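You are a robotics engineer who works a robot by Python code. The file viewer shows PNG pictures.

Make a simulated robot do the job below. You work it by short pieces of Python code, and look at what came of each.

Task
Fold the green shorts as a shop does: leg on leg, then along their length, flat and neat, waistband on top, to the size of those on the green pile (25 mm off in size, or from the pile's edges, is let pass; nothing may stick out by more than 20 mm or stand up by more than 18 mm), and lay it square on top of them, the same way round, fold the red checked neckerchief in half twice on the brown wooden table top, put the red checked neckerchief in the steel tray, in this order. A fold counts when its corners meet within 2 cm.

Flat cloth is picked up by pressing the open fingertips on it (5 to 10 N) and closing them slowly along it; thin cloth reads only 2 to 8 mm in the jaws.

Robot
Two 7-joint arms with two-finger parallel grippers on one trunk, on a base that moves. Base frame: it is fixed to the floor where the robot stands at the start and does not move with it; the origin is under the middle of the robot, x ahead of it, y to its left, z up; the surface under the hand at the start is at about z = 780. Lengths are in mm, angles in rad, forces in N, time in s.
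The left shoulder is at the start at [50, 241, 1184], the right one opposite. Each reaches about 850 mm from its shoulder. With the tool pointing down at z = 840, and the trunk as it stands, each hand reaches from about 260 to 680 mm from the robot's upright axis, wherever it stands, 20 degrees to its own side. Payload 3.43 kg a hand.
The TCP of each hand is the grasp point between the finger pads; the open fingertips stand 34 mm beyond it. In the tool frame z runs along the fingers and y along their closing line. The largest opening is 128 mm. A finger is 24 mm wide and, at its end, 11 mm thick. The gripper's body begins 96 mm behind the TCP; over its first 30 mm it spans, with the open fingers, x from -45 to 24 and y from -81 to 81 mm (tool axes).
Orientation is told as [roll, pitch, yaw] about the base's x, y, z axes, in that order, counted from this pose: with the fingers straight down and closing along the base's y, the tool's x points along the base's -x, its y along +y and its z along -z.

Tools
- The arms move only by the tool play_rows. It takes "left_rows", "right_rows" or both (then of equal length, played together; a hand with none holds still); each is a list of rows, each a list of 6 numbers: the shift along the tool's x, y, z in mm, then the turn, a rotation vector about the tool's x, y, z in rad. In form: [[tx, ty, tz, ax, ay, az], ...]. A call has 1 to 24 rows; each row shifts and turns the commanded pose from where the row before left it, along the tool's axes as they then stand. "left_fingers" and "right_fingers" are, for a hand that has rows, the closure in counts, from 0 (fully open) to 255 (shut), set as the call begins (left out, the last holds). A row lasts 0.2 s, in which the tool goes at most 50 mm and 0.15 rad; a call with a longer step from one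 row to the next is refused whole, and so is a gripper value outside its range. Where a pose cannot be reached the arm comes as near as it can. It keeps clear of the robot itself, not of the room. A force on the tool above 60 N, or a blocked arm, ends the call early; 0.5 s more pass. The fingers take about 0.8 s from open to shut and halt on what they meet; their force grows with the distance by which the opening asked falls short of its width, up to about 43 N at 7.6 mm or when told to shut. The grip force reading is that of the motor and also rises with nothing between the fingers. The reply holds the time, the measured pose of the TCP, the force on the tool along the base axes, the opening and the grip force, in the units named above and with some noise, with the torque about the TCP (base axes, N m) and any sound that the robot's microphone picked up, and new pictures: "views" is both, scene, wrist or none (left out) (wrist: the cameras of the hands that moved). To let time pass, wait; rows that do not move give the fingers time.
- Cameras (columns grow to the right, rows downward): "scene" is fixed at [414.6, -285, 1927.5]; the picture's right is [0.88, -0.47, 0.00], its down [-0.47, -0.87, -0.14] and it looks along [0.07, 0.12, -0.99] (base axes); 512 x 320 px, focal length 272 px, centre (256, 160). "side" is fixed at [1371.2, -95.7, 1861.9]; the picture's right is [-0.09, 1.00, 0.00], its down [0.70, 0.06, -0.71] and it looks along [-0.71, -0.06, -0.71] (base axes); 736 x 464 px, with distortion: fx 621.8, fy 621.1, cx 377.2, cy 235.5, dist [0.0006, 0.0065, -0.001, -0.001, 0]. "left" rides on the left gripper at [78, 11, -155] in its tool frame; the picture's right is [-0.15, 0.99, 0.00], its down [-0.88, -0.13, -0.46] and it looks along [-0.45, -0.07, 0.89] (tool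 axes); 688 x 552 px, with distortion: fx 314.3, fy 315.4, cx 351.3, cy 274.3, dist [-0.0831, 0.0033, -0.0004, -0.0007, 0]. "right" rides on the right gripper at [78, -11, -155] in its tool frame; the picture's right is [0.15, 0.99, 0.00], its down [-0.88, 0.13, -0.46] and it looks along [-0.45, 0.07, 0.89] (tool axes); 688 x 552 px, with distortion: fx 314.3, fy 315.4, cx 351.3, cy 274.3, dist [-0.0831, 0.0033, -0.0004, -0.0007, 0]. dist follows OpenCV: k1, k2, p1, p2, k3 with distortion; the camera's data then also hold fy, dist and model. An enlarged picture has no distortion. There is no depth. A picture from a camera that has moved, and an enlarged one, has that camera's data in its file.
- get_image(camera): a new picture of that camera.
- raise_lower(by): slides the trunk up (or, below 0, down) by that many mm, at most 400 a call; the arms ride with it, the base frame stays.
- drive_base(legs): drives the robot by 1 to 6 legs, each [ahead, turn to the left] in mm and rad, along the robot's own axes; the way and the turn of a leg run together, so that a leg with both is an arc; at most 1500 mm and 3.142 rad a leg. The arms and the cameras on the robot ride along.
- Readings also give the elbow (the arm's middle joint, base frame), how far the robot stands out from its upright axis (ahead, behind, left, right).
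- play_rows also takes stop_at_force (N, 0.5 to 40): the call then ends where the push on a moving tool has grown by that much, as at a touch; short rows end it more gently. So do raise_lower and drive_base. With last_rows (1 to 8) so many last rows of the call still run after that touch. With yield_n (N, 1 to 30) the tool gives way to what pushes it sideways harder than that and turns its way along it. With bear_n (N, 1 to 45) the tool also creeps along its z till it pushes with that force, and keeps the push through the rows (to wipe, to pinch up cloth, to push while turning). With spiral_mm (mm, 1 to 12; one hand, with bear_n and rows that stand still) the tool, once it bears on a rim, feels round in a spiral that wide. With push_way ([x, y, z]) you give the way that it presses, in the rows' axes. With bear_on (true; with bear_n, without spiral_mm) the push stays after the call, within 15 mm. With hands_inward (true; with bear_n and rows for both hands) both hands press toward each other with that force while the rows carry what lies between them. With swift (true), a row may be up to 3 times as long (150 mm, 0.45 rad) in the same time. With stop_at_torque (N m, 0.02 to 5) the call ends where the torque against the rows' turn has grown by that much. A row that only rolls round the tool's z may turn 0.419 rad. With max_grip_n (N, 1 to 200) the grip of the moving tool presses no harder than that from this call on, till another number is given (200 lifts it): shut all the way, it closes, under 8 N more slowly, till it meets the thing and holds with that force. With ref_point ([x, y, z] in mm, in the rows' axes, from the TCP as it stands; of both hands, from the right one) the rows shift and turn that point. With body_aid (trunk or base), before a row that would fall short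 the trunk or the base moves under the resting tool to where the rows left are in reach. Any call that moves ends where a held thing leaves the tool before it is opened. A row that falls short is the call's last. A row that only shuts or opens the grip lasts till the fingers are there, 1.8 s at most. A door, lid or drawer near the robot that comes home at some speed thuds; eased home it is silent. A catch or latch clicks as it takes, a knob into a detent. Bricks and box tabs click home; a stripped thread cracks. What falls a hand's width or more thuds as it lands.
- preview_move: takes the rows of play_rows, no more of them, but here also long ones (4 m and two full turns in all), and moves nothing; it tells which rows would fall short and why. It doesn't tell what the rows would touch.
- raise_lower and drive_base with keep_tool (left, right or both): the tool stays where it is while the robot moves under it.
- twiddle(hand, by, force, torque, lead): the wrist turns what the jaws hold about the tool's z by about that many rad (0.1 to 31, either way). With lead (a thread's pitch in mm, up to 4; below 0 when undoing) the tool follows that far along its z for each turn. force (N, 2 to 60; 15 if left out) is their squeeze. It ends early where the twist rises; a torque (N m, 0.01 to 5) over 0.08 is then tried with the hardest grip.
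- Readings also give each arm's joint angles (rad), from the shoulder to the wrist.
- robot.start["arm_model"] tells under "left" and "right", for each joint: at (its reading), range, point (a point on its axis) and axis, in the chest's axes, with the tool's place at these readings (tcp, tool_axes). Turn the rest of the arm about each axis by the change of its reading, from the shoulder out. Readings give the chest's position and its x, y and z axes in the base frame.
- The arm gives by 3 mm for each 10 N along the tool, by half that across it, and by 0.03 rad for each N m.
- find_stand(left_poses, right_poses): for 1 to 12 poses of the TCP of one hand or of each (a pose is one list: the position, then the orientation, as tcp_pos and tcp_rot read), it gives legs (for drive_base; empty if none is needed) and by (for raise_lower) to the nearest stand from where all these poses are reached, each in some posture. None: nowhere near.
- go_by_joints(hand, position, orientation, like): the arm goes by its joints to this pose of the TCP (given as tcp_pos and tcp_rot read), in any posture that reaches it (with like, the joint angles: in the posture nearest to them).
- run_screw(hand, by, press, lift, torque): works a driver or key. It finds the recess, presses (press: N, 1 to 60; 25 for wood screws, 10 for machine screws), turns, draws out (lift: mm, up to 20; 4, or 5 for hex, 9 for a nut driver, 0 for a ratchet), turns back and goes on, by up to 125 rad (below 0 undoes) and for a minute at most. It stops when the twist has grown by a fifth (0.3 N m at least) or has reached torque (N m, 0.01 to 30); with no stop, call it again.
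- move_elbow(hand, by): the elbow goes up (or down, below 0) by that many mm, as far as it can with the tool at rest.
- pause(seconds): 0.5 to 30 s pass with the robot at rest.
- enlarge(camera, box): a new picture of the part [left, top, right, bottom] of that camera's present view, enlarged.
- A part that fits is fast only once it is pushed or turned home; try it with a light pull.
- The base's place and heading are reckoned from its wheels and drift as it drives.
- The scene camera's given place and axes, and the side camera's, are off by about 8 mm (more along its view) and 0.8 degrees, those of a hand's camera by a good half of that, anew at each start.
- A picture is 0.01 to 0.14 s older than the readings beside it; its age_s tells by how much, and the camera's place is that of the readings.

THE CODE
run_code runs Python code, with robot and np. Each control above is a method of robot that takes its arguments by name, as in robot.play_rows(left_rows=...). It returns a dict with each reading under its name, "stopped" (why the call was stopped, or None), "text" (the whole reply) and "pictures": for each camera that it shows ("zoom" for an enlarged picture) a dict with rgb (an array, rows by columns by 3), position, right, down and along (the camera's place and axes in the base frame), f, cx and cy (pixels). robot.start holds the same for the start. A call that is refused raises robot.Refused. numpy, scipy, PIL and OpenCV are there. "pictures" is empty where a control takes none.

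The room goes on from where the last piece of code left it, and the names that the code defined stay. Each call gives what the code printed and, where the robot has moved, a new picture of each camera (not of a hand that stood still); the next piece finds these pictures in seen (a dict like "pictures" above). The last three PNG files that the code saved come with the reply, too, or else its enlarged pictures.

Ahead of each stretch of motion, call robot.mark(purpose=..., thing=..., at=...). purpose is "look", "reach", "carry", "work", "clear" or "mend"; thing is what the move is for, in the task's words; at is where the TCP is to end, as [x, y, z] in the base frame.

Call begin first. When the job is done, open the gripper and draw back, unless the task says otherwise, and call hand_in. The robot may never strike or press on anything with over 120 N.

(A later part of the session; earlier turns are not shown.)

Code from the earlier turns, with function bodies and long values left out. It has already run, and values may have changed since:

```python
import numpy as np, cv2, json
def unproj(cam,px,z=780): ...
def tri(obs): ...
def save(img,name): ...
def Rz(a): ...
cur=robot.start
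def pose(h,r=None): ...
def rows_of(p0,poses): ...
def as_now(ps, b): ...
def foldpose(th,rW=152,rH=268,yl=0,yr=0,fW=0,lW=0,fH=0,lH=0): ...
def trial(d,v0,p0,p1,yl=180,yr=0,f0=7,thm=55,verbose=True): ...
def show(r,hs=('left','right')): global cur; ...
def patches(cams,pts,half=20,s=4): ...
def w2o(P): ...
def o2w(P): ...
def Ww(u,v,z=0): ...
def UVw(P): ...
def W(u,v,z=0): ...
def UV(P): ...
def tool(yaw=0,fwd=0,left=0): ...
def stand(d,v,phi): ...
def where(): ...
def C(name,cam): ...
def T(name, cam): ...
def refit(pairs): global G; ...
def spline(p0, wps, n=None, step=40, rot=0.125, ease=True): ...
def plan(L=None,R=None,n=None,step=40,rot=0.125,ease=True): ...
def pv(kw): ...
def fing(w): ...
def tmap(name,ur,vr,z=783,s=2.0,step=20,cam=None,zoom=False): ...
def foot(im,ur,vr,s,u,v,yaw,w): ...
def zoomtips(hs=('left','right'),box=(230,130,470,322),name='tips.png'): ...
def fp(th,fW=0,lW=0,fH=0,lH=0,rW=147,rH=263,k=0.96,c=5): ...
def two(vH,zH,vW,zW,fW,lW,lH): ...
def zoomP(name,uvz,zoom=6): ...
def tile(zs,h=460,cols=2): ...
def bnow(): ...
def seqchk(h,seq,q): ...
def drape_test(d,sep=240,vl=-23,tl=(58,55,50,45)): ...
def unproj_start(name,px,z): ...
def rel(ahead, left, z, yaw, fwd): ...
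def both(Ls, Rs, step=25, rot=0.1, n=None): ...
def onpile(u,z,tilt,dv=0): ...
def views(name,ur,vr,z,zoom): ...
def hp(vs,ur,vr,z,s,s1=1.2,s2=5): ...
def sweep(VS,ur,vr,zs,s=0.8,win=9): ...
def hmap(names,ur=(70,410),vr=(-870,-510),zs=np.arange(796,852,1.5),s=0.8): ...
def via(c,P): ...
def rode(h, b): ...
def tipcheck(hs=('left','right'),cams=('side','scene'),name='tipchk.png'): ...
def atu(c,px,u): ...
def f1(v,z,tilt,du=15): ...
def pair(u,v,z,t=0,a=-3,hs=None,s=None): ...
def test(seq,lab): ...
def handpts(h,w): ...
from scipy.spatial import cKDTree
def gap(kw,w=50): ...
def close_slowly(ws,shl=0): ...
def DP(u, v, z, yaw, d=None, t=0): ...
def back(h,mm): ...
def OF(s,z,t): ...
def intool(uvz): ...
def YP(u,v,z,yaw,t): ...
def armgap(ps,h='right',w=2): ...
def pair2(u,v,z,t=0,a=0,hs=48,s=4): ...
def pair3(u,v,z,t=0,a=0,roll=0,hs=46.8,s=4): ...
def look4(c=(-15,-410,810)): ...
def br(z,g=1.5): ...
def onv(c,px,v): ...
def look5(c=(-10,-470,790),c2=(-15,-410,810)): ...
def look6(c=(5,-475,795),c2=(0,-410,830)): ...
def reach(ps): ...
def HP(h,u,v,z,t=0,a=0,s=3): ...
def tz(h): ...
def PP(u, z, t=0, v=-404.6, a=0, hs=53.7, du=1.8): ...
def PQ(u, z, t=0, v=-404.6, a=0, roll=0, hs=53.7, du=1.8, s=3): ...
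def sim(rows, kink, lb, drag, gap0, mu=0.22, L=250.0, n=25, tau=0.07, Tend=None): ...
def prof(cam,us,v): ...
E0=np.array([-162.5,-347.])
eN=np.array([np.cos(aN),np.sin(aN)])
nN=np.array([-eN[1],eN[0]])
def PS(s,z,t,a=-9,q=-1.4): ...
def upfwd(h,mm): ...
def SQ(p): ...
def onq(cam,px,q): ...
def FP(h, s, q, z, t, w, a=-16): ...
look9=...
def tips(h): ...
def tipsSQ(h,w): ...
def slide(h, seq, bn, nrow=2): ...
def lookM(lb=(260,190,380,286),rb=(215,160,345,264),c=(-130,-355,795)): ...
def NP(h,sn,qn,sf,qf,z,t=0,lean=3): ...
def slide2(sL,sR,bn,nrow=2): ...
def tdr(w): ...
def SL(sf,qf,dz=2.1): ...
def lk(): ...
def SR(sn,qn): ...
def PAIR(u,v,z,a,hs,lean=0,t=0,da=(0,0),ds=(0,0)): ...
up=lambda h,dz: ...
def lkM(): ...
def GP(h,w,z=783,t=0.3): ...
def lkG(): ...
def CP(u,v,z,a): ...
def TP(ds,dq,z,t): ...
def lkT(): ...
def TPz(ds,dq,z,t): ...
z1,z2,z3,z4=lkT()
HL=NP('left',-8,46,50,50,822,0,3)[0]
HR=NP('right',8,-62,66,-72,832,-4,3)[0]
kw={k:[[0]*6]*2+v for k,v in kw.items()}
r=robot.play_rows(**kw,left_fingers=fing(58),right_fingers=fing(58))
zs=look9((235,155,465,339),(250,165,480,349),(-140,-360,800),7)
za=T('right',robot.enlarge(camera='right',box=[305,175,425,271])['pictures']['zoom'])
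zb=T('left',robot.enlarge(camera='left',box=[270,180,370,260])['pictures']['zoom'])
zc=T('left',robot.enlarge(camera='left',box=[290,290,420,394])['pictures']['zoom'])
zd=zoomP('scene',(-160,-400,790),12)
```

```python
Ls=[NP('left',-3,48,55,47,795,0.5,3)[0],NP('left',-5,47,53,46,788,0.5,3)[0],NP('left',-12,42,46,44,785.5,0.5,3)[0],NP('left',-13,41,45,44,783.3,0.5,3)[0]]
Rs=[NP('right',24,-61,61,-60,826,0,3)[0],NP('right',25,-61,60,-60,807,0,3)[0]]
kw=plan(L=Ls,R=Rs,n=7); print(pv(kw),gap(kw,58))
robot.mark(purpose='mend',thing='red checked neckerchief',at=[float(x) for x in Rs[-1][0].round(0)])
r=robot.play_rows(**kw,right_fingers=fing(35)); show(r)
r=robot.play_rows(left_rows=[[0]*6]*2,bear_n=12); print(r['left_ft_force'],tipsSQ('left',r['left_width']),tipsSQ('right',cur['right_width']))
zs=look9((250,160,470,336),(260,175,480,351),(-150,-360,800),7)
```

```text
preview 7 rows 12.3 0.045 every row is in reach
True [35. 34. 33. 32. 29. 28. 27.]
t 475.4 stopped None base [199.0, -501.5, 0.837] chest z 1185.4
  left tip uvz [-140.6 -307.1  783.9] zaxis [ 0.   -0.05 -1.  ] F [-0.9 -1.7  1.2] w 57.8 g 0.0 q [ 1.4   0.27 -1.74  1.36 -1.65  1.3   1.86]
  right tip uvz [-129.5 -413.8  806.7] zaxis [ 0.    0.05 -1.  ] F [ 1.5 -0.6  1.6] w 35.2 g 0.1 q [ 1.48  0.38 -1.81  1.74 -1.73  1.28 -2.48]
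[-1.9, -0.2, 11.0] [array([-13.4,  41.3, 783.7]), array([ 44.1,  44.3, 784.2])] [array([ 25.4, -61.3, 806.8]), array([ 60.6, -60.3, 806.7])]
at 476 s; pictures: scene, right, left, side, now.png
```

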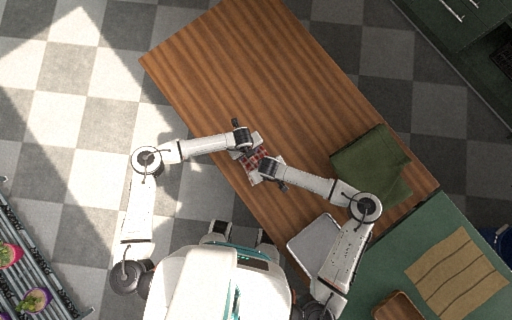

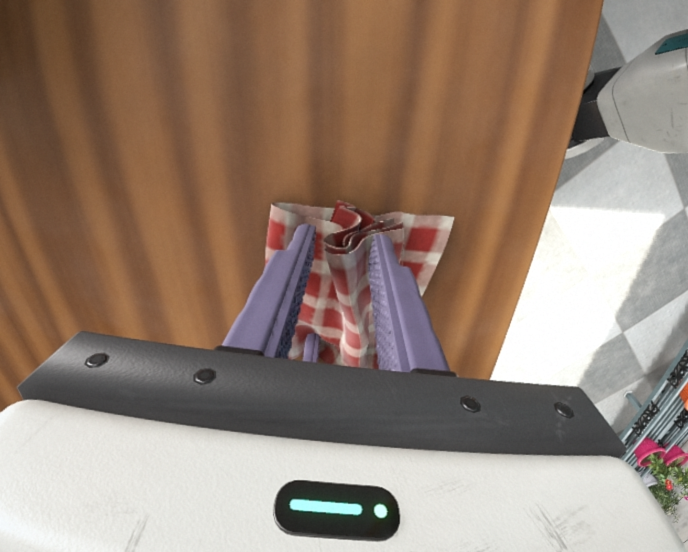

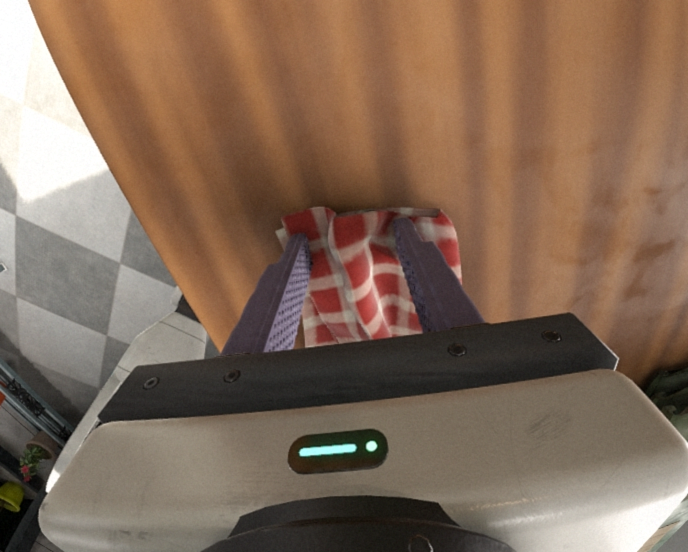

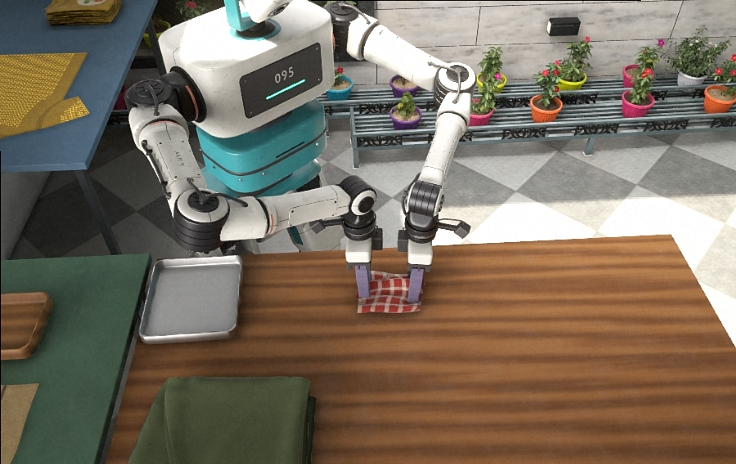

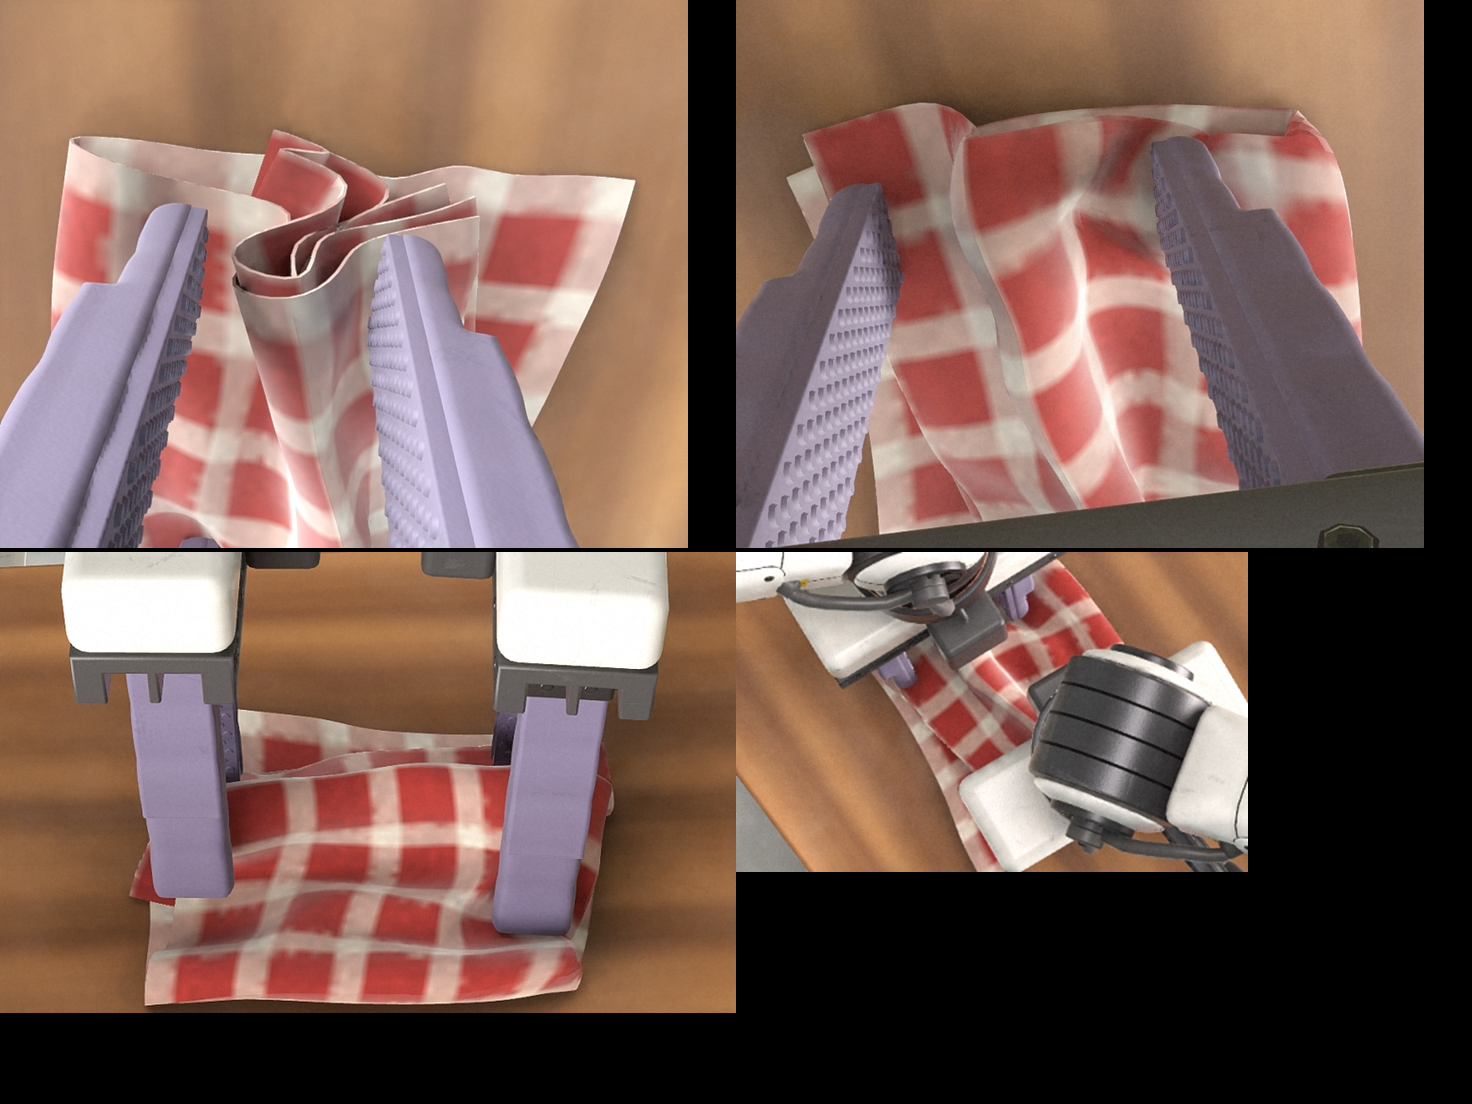

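```python
P=NP('right',3,-63,38,-62,803,0,3)[0]
r=robot.play_rows(**plan(R=[P],n=4)); show(r)
zs=look9((250,160,470,336),(260,175,480,351),(-150,-360,800),7)
```

```text
t 477.7 stopped None base [199.0, -501.5, 0.837] chest z 1185.4
  left tip uvz [-140.3 -307.3  782.9] zaxis [ 0.   -0.05 -1.  ] F [-2.1 -0.2 10.7] w 57.6 g 0.0 q [ 1.4   0.27 -1.75  1.35 -1.65  1.3   1.86]
  right tip uvz [-152.9 -411.9  803.5] zaxis [ 0.01  0.06 -1.  ] F [ 3.1 -1.9  0.8] w 35.2 g 0.1 q [ 1.47  0.34 -1.81  1.77 -1.76  1.28 -2.4 ]
at 478 s; pictures: scene, right, side, now.png
```

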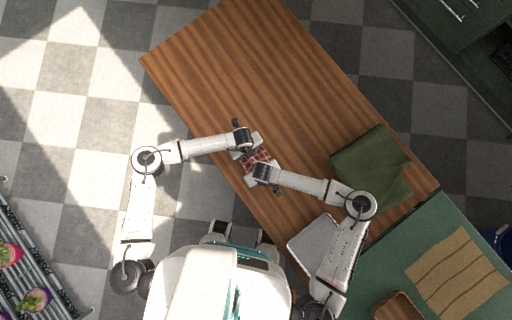

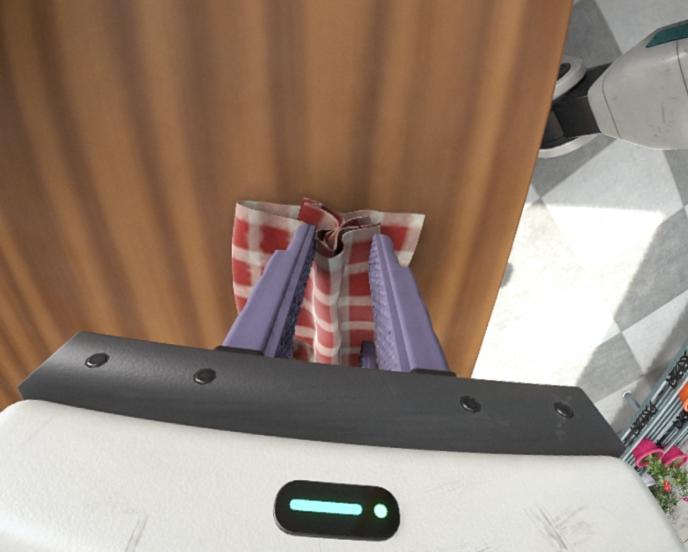

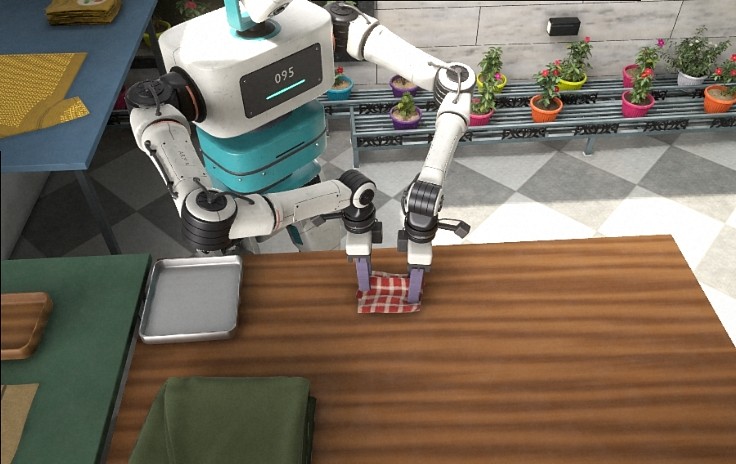

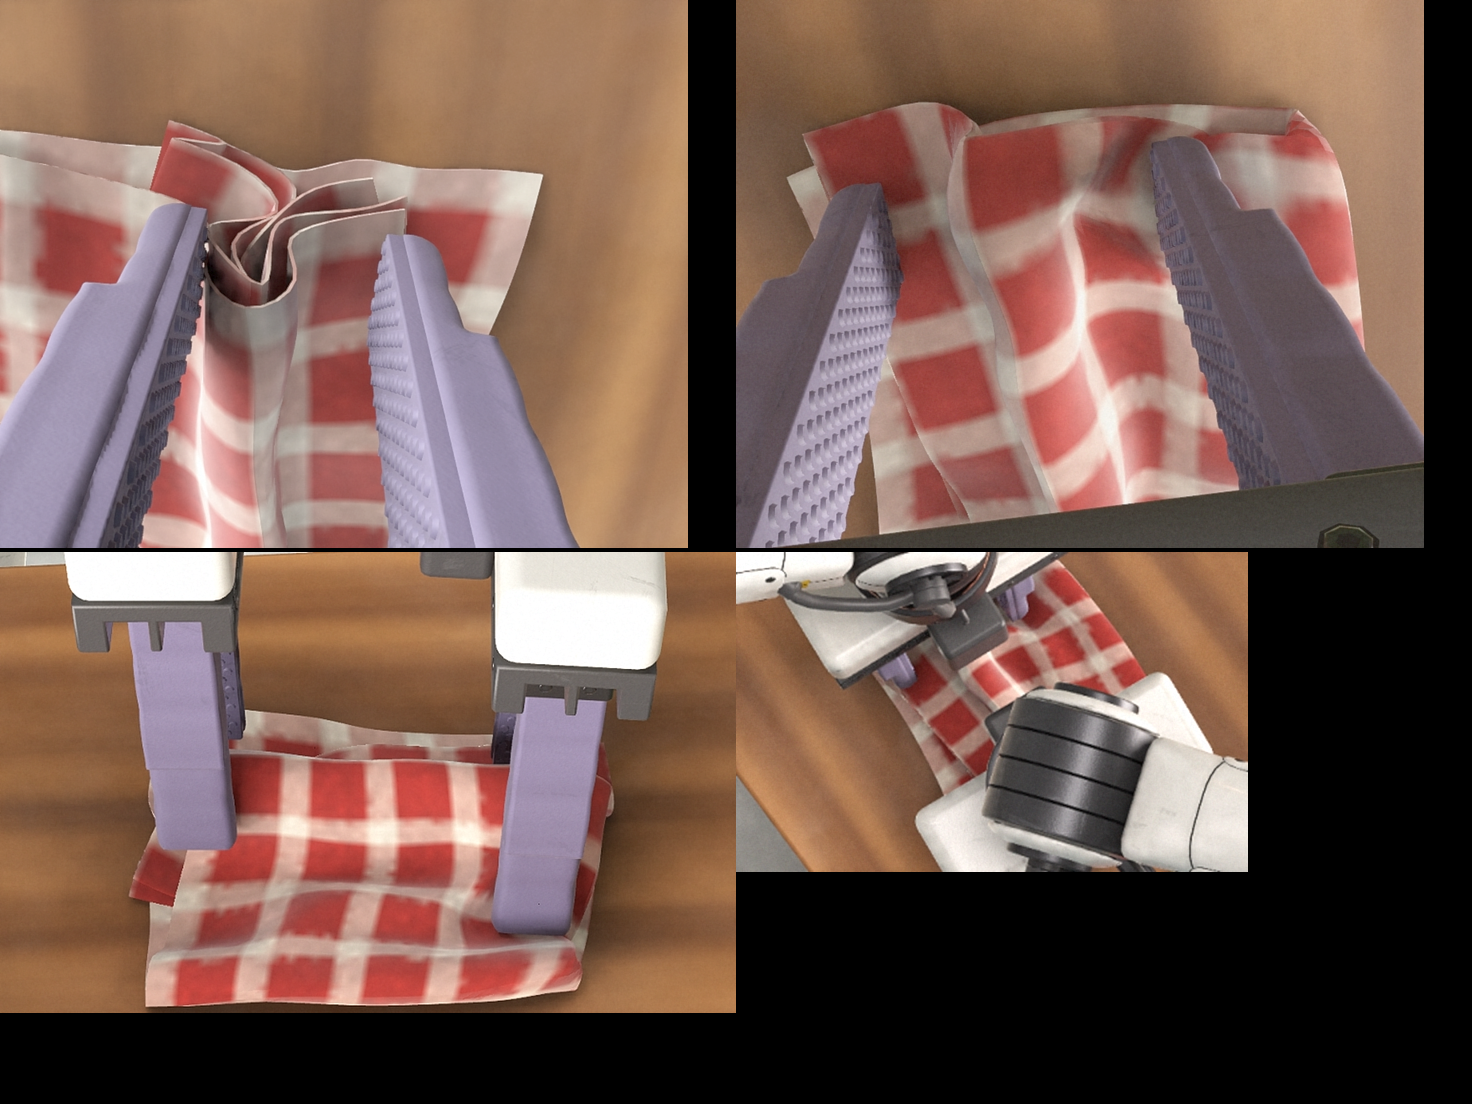

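```python
za=T('right',robot.enlarge(camera='right',box=[295,185,405,273])['pictures']['zoom'])
zb=zoomP('side',(-150,-425,800),20)
save(tile([br(za,1.4),br(zb,1.3)]),'a.png')
for n,px in dict(NL=(543,175),NR=(372,178),FR=(406,197),FL=(405,210),neck=(275,215),Lfoot=(290,240),bulbnear=(298,275),bulbtop=(255,306),Rfold=(169,121),NLnotch=(290,173)).items(): print(n,[SQ(unproj(zs[0],px,z)) for z in(783,790,797,805,825)])
print(tipsSQ('right',cur['right_width']))
```

```text
NL [array([-31.1, -85.4, 783. ]), array([-29. , -87.6, 790. ]), array([-27. , -89.7, 797. ]), array([-24.6, -92.2, 805. ]), array([-18.8, -98.3, 825. ])]
NR [array([  5.3, -78. , 783. ]), array([  6.1, -80.4, 790. ]), array([  6.9, -82.8, 797. ]), array([  7.8, -85.6, 805. ]), array([ 10.1, -92.5, 825. ])]
FR [array([ -2.9, -75.1, 783. ]), array([ -1.9, -77.6, 790. ]), array([ -0.8, -80.1, 797. ]), array([  0.4, -83. , 805. ]), array([  3.5, -90.2, 825. ])]
FL [array([ -3.4, -72.1, 783. ]), array([ -2.3, -74.7, 790. ]), array([ -1.2, -77.3, 797. ]), array([  0. , -80.3, 805. ]), array([  3.1, -87.8, 825. ])]
neck [array([ 24.8, -65.6, 783. ]), array([ 24.9, -68.5, 790. ]), array([ 25.1, -71.3, 797. ]), array([ 25.2, -74.6, 805. ]), array([ 25.5, -82.7, 825. ])]
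Lfoot [array([ 20.6, -60.3, 783. ]), array([ 20.8, -63.3, 790. ]), array([ 21.1, -66.3, 797. ]), array([ 21.4, -69.8, 805. ]), array([ 22.1, -78.5, 825. ])]
bulbnear [array([ 17.3, -52. , 783. ]), array([ 17.7, -55.3, 790. ]), array([ 18. , -58.6, 797. ]), array([ 18.5, -62.4, 805. ]), array([ 19.5, -71.9, 825. ])]
bulbtop [array([ 25.9, -42.2, 783. ]), array([ 26. , -45.9, 790. ]), array([ 26. , -49.5, 797. ]), array([ 26.1, -53.7, 805. ]), array([ 26.3, -64.2, 825. ])]
Rfold [array([ 50.3, -82.6, 783. ]), array([ 49.5, -84.8, 790. ]), array([ 48.8, -87.1, 797. ]), array([ 47.9, -89.6, 805. ]), array([ 45.6, -96.1, 825. ])]
NLnotch [array([ 23.1, -75.9, 783. ]), array([ 23.3, -78.4, 790. ]), array([ 23.5, -80.8, 797. ]), array([ 23.7, -83.7, 805. ]), array([ 24.1, -90.8, 825. ])]
[array([  2. , -63.1, 803.4]), array([ 37.2, -62.1, 803.5])]
at 478 s; pictures: a.png
```

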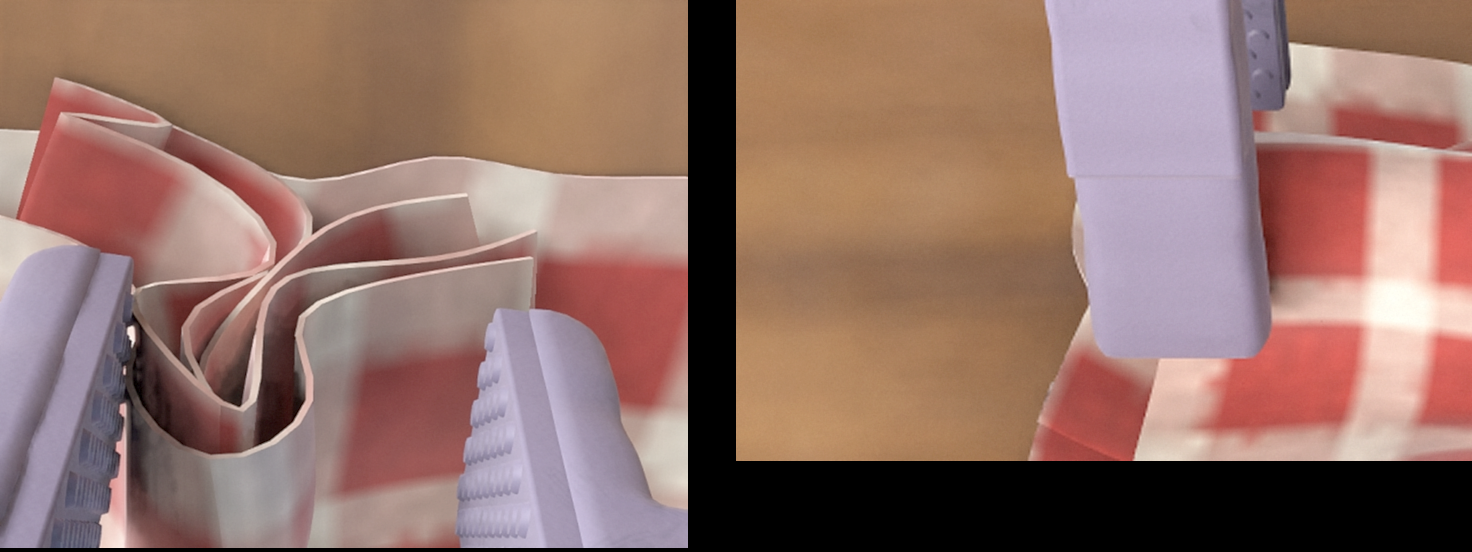

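```python
P=NP('right',4.5,-64,39.5,-63,796,0,3)[0]
r=robot.play_rows(**plan(R=[P],n=2))
r=robot.play_rows(right_rows=[[0]*6]*2,right_fingers=fing(18))
r=robot.play_rows(right_rows=[[0]*6]*3,right_fingers=255); show(r); print(tipsSQ('right',cur['right_width']))
zs=look9((270,170,450,314),(260,175,480,351),(-150,-360,800),7)
```

```text
t 480.9 stopped None base [199.0, -501.5, 0.837] chest z 1185.4
  left tip uvz [-140.4 -307.3  782.9] zaxis [ 0.   -0.05 -1.  ] F [-1.9 -0.3 10.3] w 57.6 g 0.0 q [ 1.4   0.27 -1.75  1.35 -1.65  1.3   1.86]
  right tip uvz [-150.5 -412.7  796.5] zaxis [ 0.01  0.05 -1.  ] F [ 0.7 -0.1  1.3] w 5.0 g 33.3 q [ 1.46  0.34 -1.82  1.76 -1.77  1.27 -2.41]
[array([ 19.6, -63.1, 796.6]), array([ 24.6, -63. , 796.5])]
at 481 s; pictures: scene, right, side, now.png
```

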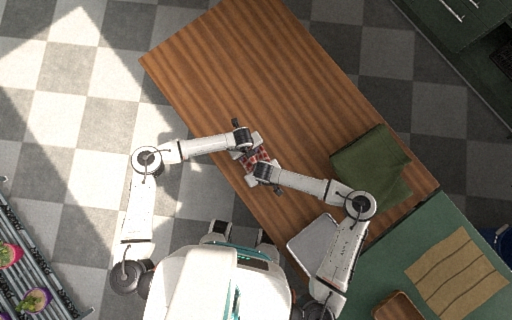

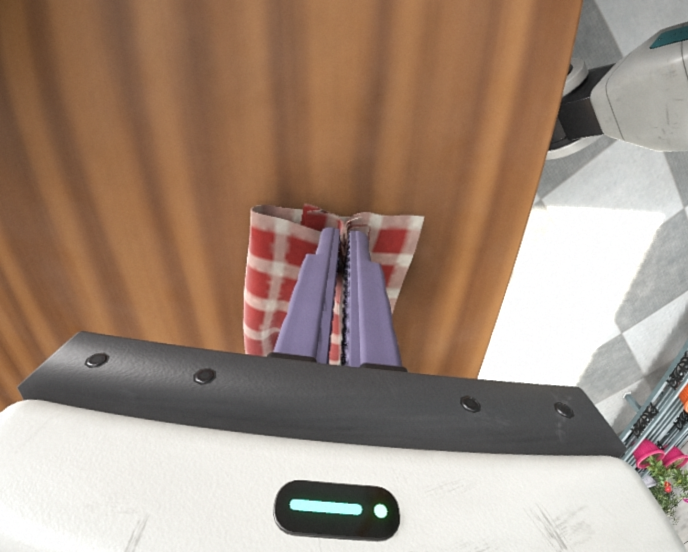

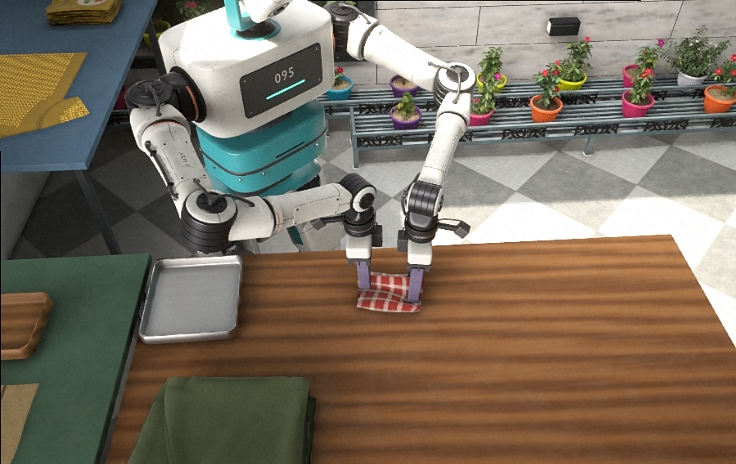

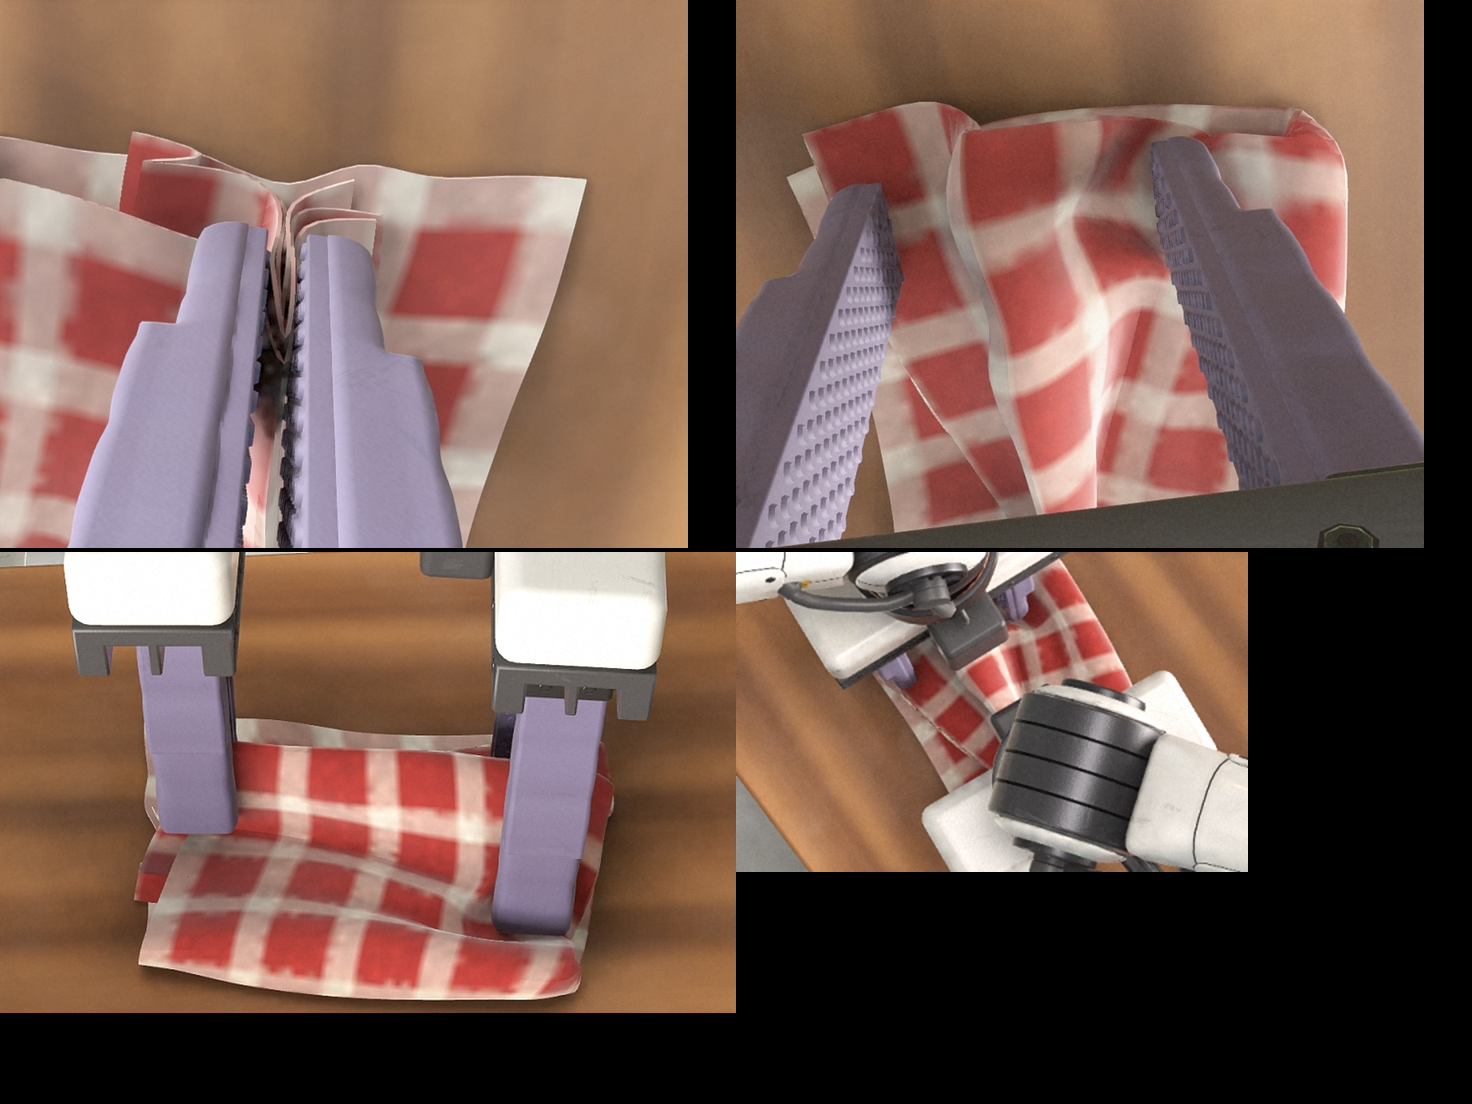

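```python
Rs=[NP('right',14,-64,19,-63.75,800,0,3)[0],NP('right',-6,-66,-1,-65.75,800,0,3)[0]]
kw=plan(L=[pose('left')],R=Rs,n=5); print(gap(kw,30)); kw.pop('left_rows')
r=robot.play_rows(**kw); show(r); print(tipsSQ('right',cur['right_width']))
zs=look9((230,165,430,325),(260,175,480,351),(-150,-360,800),7)
```

```text
[28. 29. 29. 29. 29.]
t 482.3 stopped None base [199.0, -501.5, 0.837] chest z 1185.4
  left tip uvz [-140.4 -307.5  782.8] zaxis [ 0.   -0.05 -1.  ] F [-2.5 -1.4 11. ] w 57.6 g 0.0 q [ 1.4   0.27 -1.74  1.35 -1.65  1.3   1.85]
  right tip uvz [-174.5 -410.9  799.1] zaxis [ 0.02  0.05 -1.  ] F [ 3.9  0.  -0.6] w 5.0 g 33.2 q [ 1.46  0.29 -1.82  1.78 -1.78  1.29 -2.35]
[array([ -4.4, -65.1, 799.1]), array([  0.6, -64.9, 799.2])]
at 482 s; pictures: scene, right, side, now.png
```

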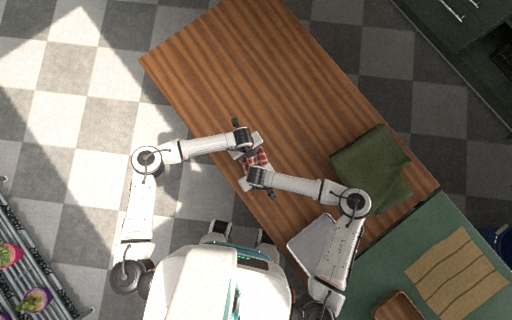

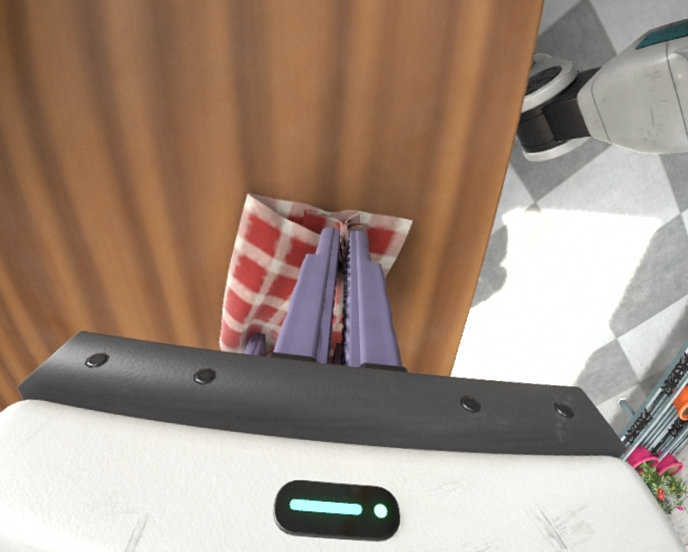

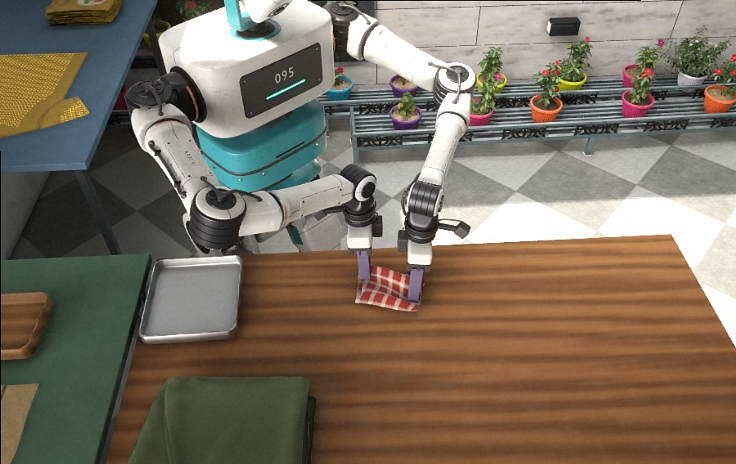

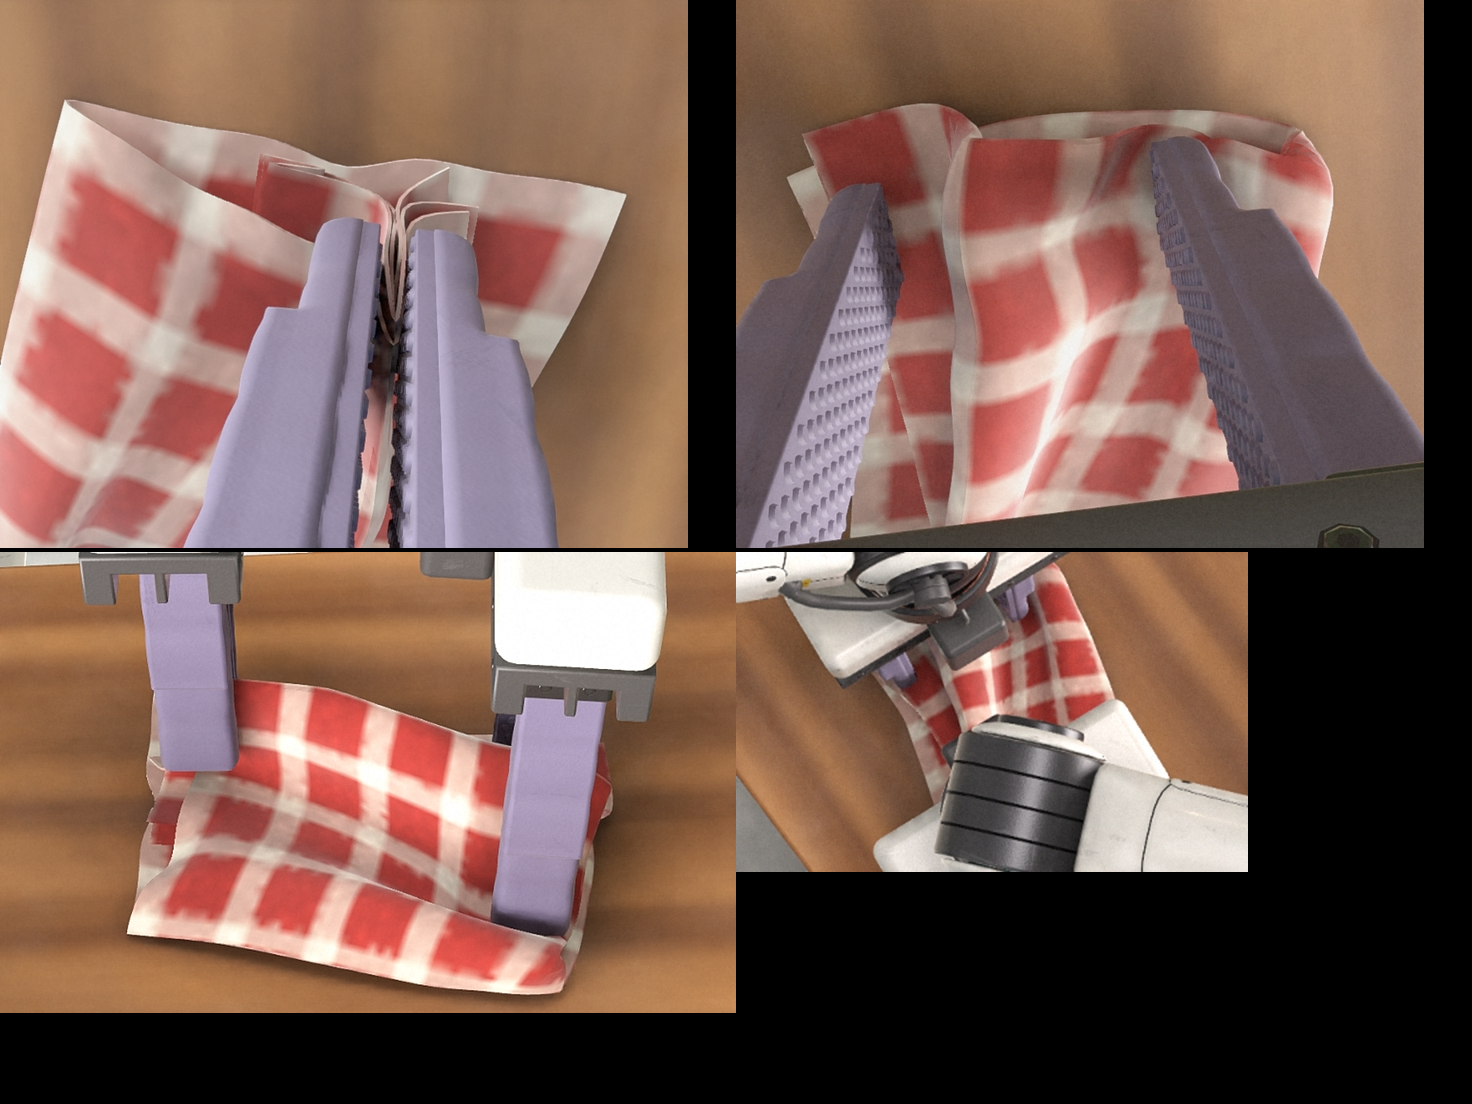

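```python
def SL2(sf): return NP('left',-13.4,41.3,sf,44.3+(sf-44)*0.03,783,np.degrees(np.arctan(0.9/(sf+13.4))),3)
robot.mark(purpose='mend',thing='red checked neckerchief',at=[float(x) for x in SL2(74)[0][0].round(0)])
r=slide('left',[SL2(44.1),SL2(54),SL2(64),SL2(74)],16)
zs=look9((200,160,440,352),(260,175,500,367),(-140,-360,800),7)
print('NL',SQ(unproj(zs[0],(1,1),781)))
```

```text
t 483.3 stopped None base [199.0, -501.5, 0.839] chest z 1185.4
  left tip uvz [-136.5 -308.5  782.5] zaxis [-0.01 -0.05 -1.  ] F [-7.2 -1.8 15.7] w 67.6 g 0.0 q [ 1.39  0.24 -1.74  1.32 -1.64  1.31  1.84]
  right tip uvz [-174.5 -410.8  799.2] zaxis [ 0.02  0.05 -1.  ] F [ 4.2  0.6 -0.9] w 5.0 g 33.7 q [ 1.46  0.29 -1.82  1.78 -1.79  1.29 -2.34]
    [array([-14.1,  40.5, 782.5]), array([ 53.4,  43.7, 782.5])] [0.11, -0.26, -0.13]
t 484.2 stopped None base [199.0, -501.5, 0.837] chest z 1185.4
  left tip uvz [-131.7 -309.2  782.1] zaxis [-0.01 -0.05 -1.  ] F [-3.8 -2.6 13.7] w 77.6 g 1.0 q [ 1.39  0.22 -1.74  1.28 -1.63  1.32  1.83]
  right tip uvz [-175.8 -411.7  799.2] zaxis [ 0.01  0.05 -1.  ] F [ 3.5  0.  -1.1] w 5.0 g 33.5 q [ 1.46  0.29 -1.82  1.78 -1.78  1.29 -2.35]
    [array([-14.2,  40.3, 782.4]), array([ 63.3,  44.1, 781.9])] [0.32, 0.36, -0.02]
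t 485.5 stopped None base [199.0, -501.5, 0.837] chest z 1185.4
  left tip uvz [-126.2 -309.4  781.9] zaxis [-0.01 -0.04 -1.  ] F [-2.3 -1.8 12. ] w 87.0 g 0.0 q [ 1.39  0.2  -1.74  1.25 -1.63  1.32  1.81]
  right tip uvz [-175.5 -411.6  799.2] zaxis [ 0.01  0.05 -1.  ] F [ 3.7 -0.7 -1.3] w 4.8 g 33.5 q [ 1.46  0.29 -1.82  1.78 -1.78  1.29 -2.35]
    [array([-13.5,  40.9, 782.3]), array([ 73.4,  44.7, 781.5])] [0.1, -0.01, -0.05]
NL [ 95.5 -97.6 781. ]
at 486 s; pictures: scene, left, side, now.png
```

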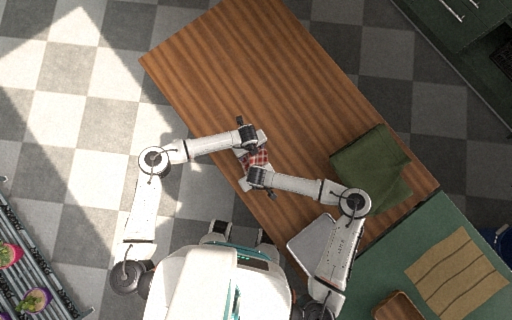

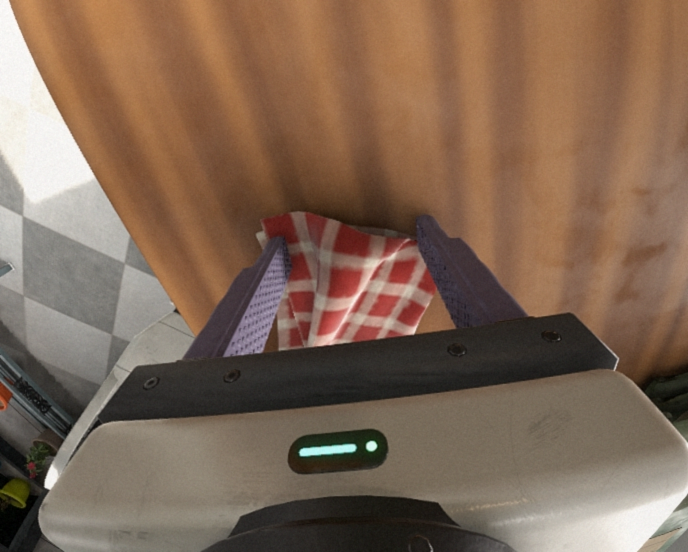

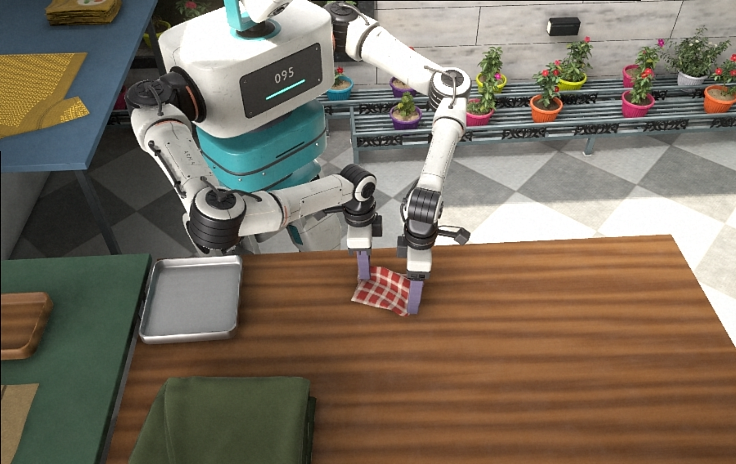

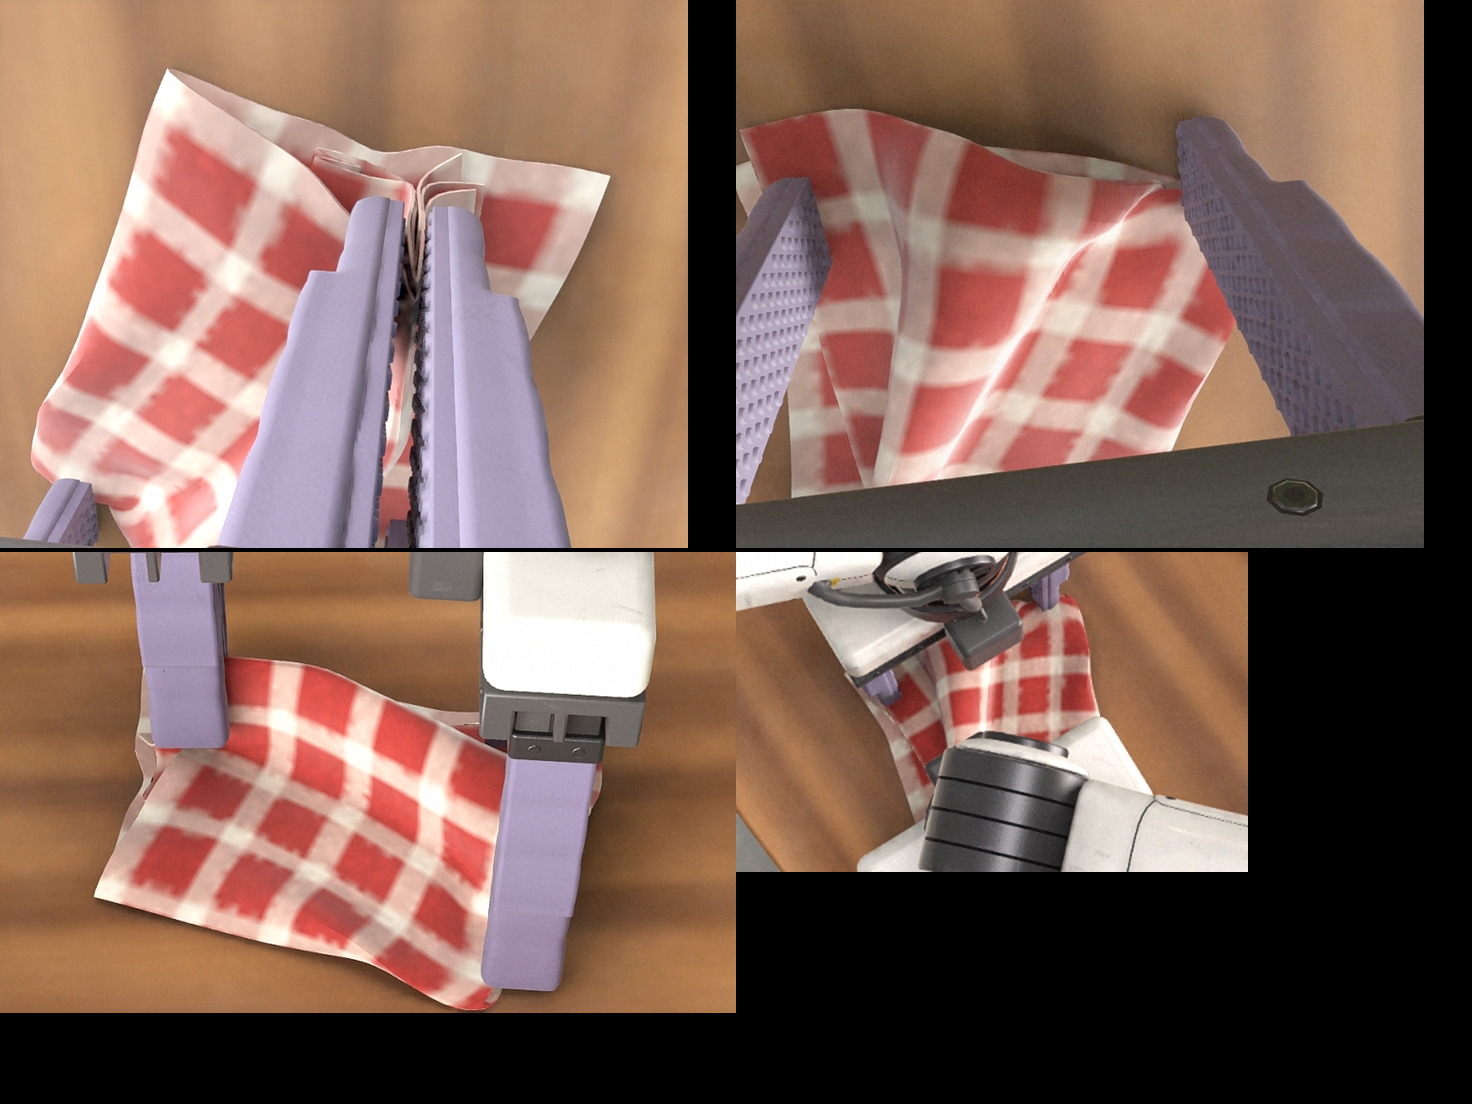

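```python
for n,px in dict(NL=(610,176),e1=(570,258),e2=(534,343),Lfold=(167,69),Rfold=(316,150)).items(): print(n,[SQ(unproj(zs[0],px,z)) for z in(781,786)])
for n,px in dict(FR=(484,185),FL=(478,190),NR=(461,154)).items(): print(n,[SQ(unproj(zs[0],px,z)) for z in(788,797)])
for n,px in dict(e3=(790-736,400),e4=(790-736,490),NRe=(868-736,485)).items(): print(n,[SQ(unproj(zs[1],px,z)) for z in(781,790)])
def FPl(sf,q,z,t,w,a,lean):
    # left hand from its far fingertip's inner edge (middle), with a lean
    p=np.r_[E0+sf*eN+q*nN,z]; y=Rz(np.radians(a))@np.array([np.cos(np.radians(t)),0,np.sin(np.radians(t))])
    c=p-y*w/2; return HP('left',c[0],c[1],c[2],t,a,lean)
PIN=FPl(-49,-50,789,-3,87,-9,38)
Ls=[(pose('left')[0]+np.array([0,0,22]),pose('left')[1]),FPl(20,25,822,-2,87,-8,14),FPl(-42,-25,818,-3,87,-9,32),FPl(-50,-48,803,-3,87,-9,38)]
kw=plan(L=Ls,R=[pose('right')],n=12); print(pv(kw),gap(kw,87))
Rt=NP('right',-29,-68,-24,-67.75,795,0,3)[0]
for w_ in(87,):
    A=handpts('left',87)@PIN[1].T+PIN[0]; B=handpts('right',5)@Rt[1].T+Rt[0]; d,i=cKDTree(A).query(B); print('gap at the end',d.min(),SQ(UV(B[d.argmin()])))
```

```text
NL [array([-46. , -85.3, 781. ]), array([-44.7, -86.9, 786. ])]
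e1 [array([-42.5, -62.6, 781. ]), array([-41.2, -64.7, 786. ])]
e2 [array([-39.8, -36.6, 781. ]), array([-38.6, -39.4, 786. ])]
Lfold [array([ 59.2, -89.9, 781. ]), array([ 57.8, -91.4, 786. ])]
Rfold [array([ 23.7, -77.8, 781. ]), array([ 23.3, -79.6, 786. ])]
FR [array([-16.3, -79.6, 788. ]), array([-15.2, -82.9, 797. ])]
FL [array([-15.2, -78.2, 788. ]), array([-14.2, -81.5, 797. ])]
NR [array([ -9.5, -85.9, 788. ]), array([ -8.8, -88.8, 797. ])]
e3 [array([-33.4, -14.7, 781. ]), array([-30. ,  -8.1, 790. ])]
e4 [array([-40.9, -47.7, 781. ]), array([-37.2, -39.5, 790. ])]
NRe [array([-17.5, -48.1, 781. ]), array([-14.9, -39.9, 790. ])]
preview 12 rows 22.1 0.067 every row is in reach
True [27. 30. 34. 37. 39. 40. 40. 39. 29. 19.  9.  2.]
gap at the end 4.125581738062286 [-40.6 -56.6 795.6]
at 486 s; pictures: scene, side
```

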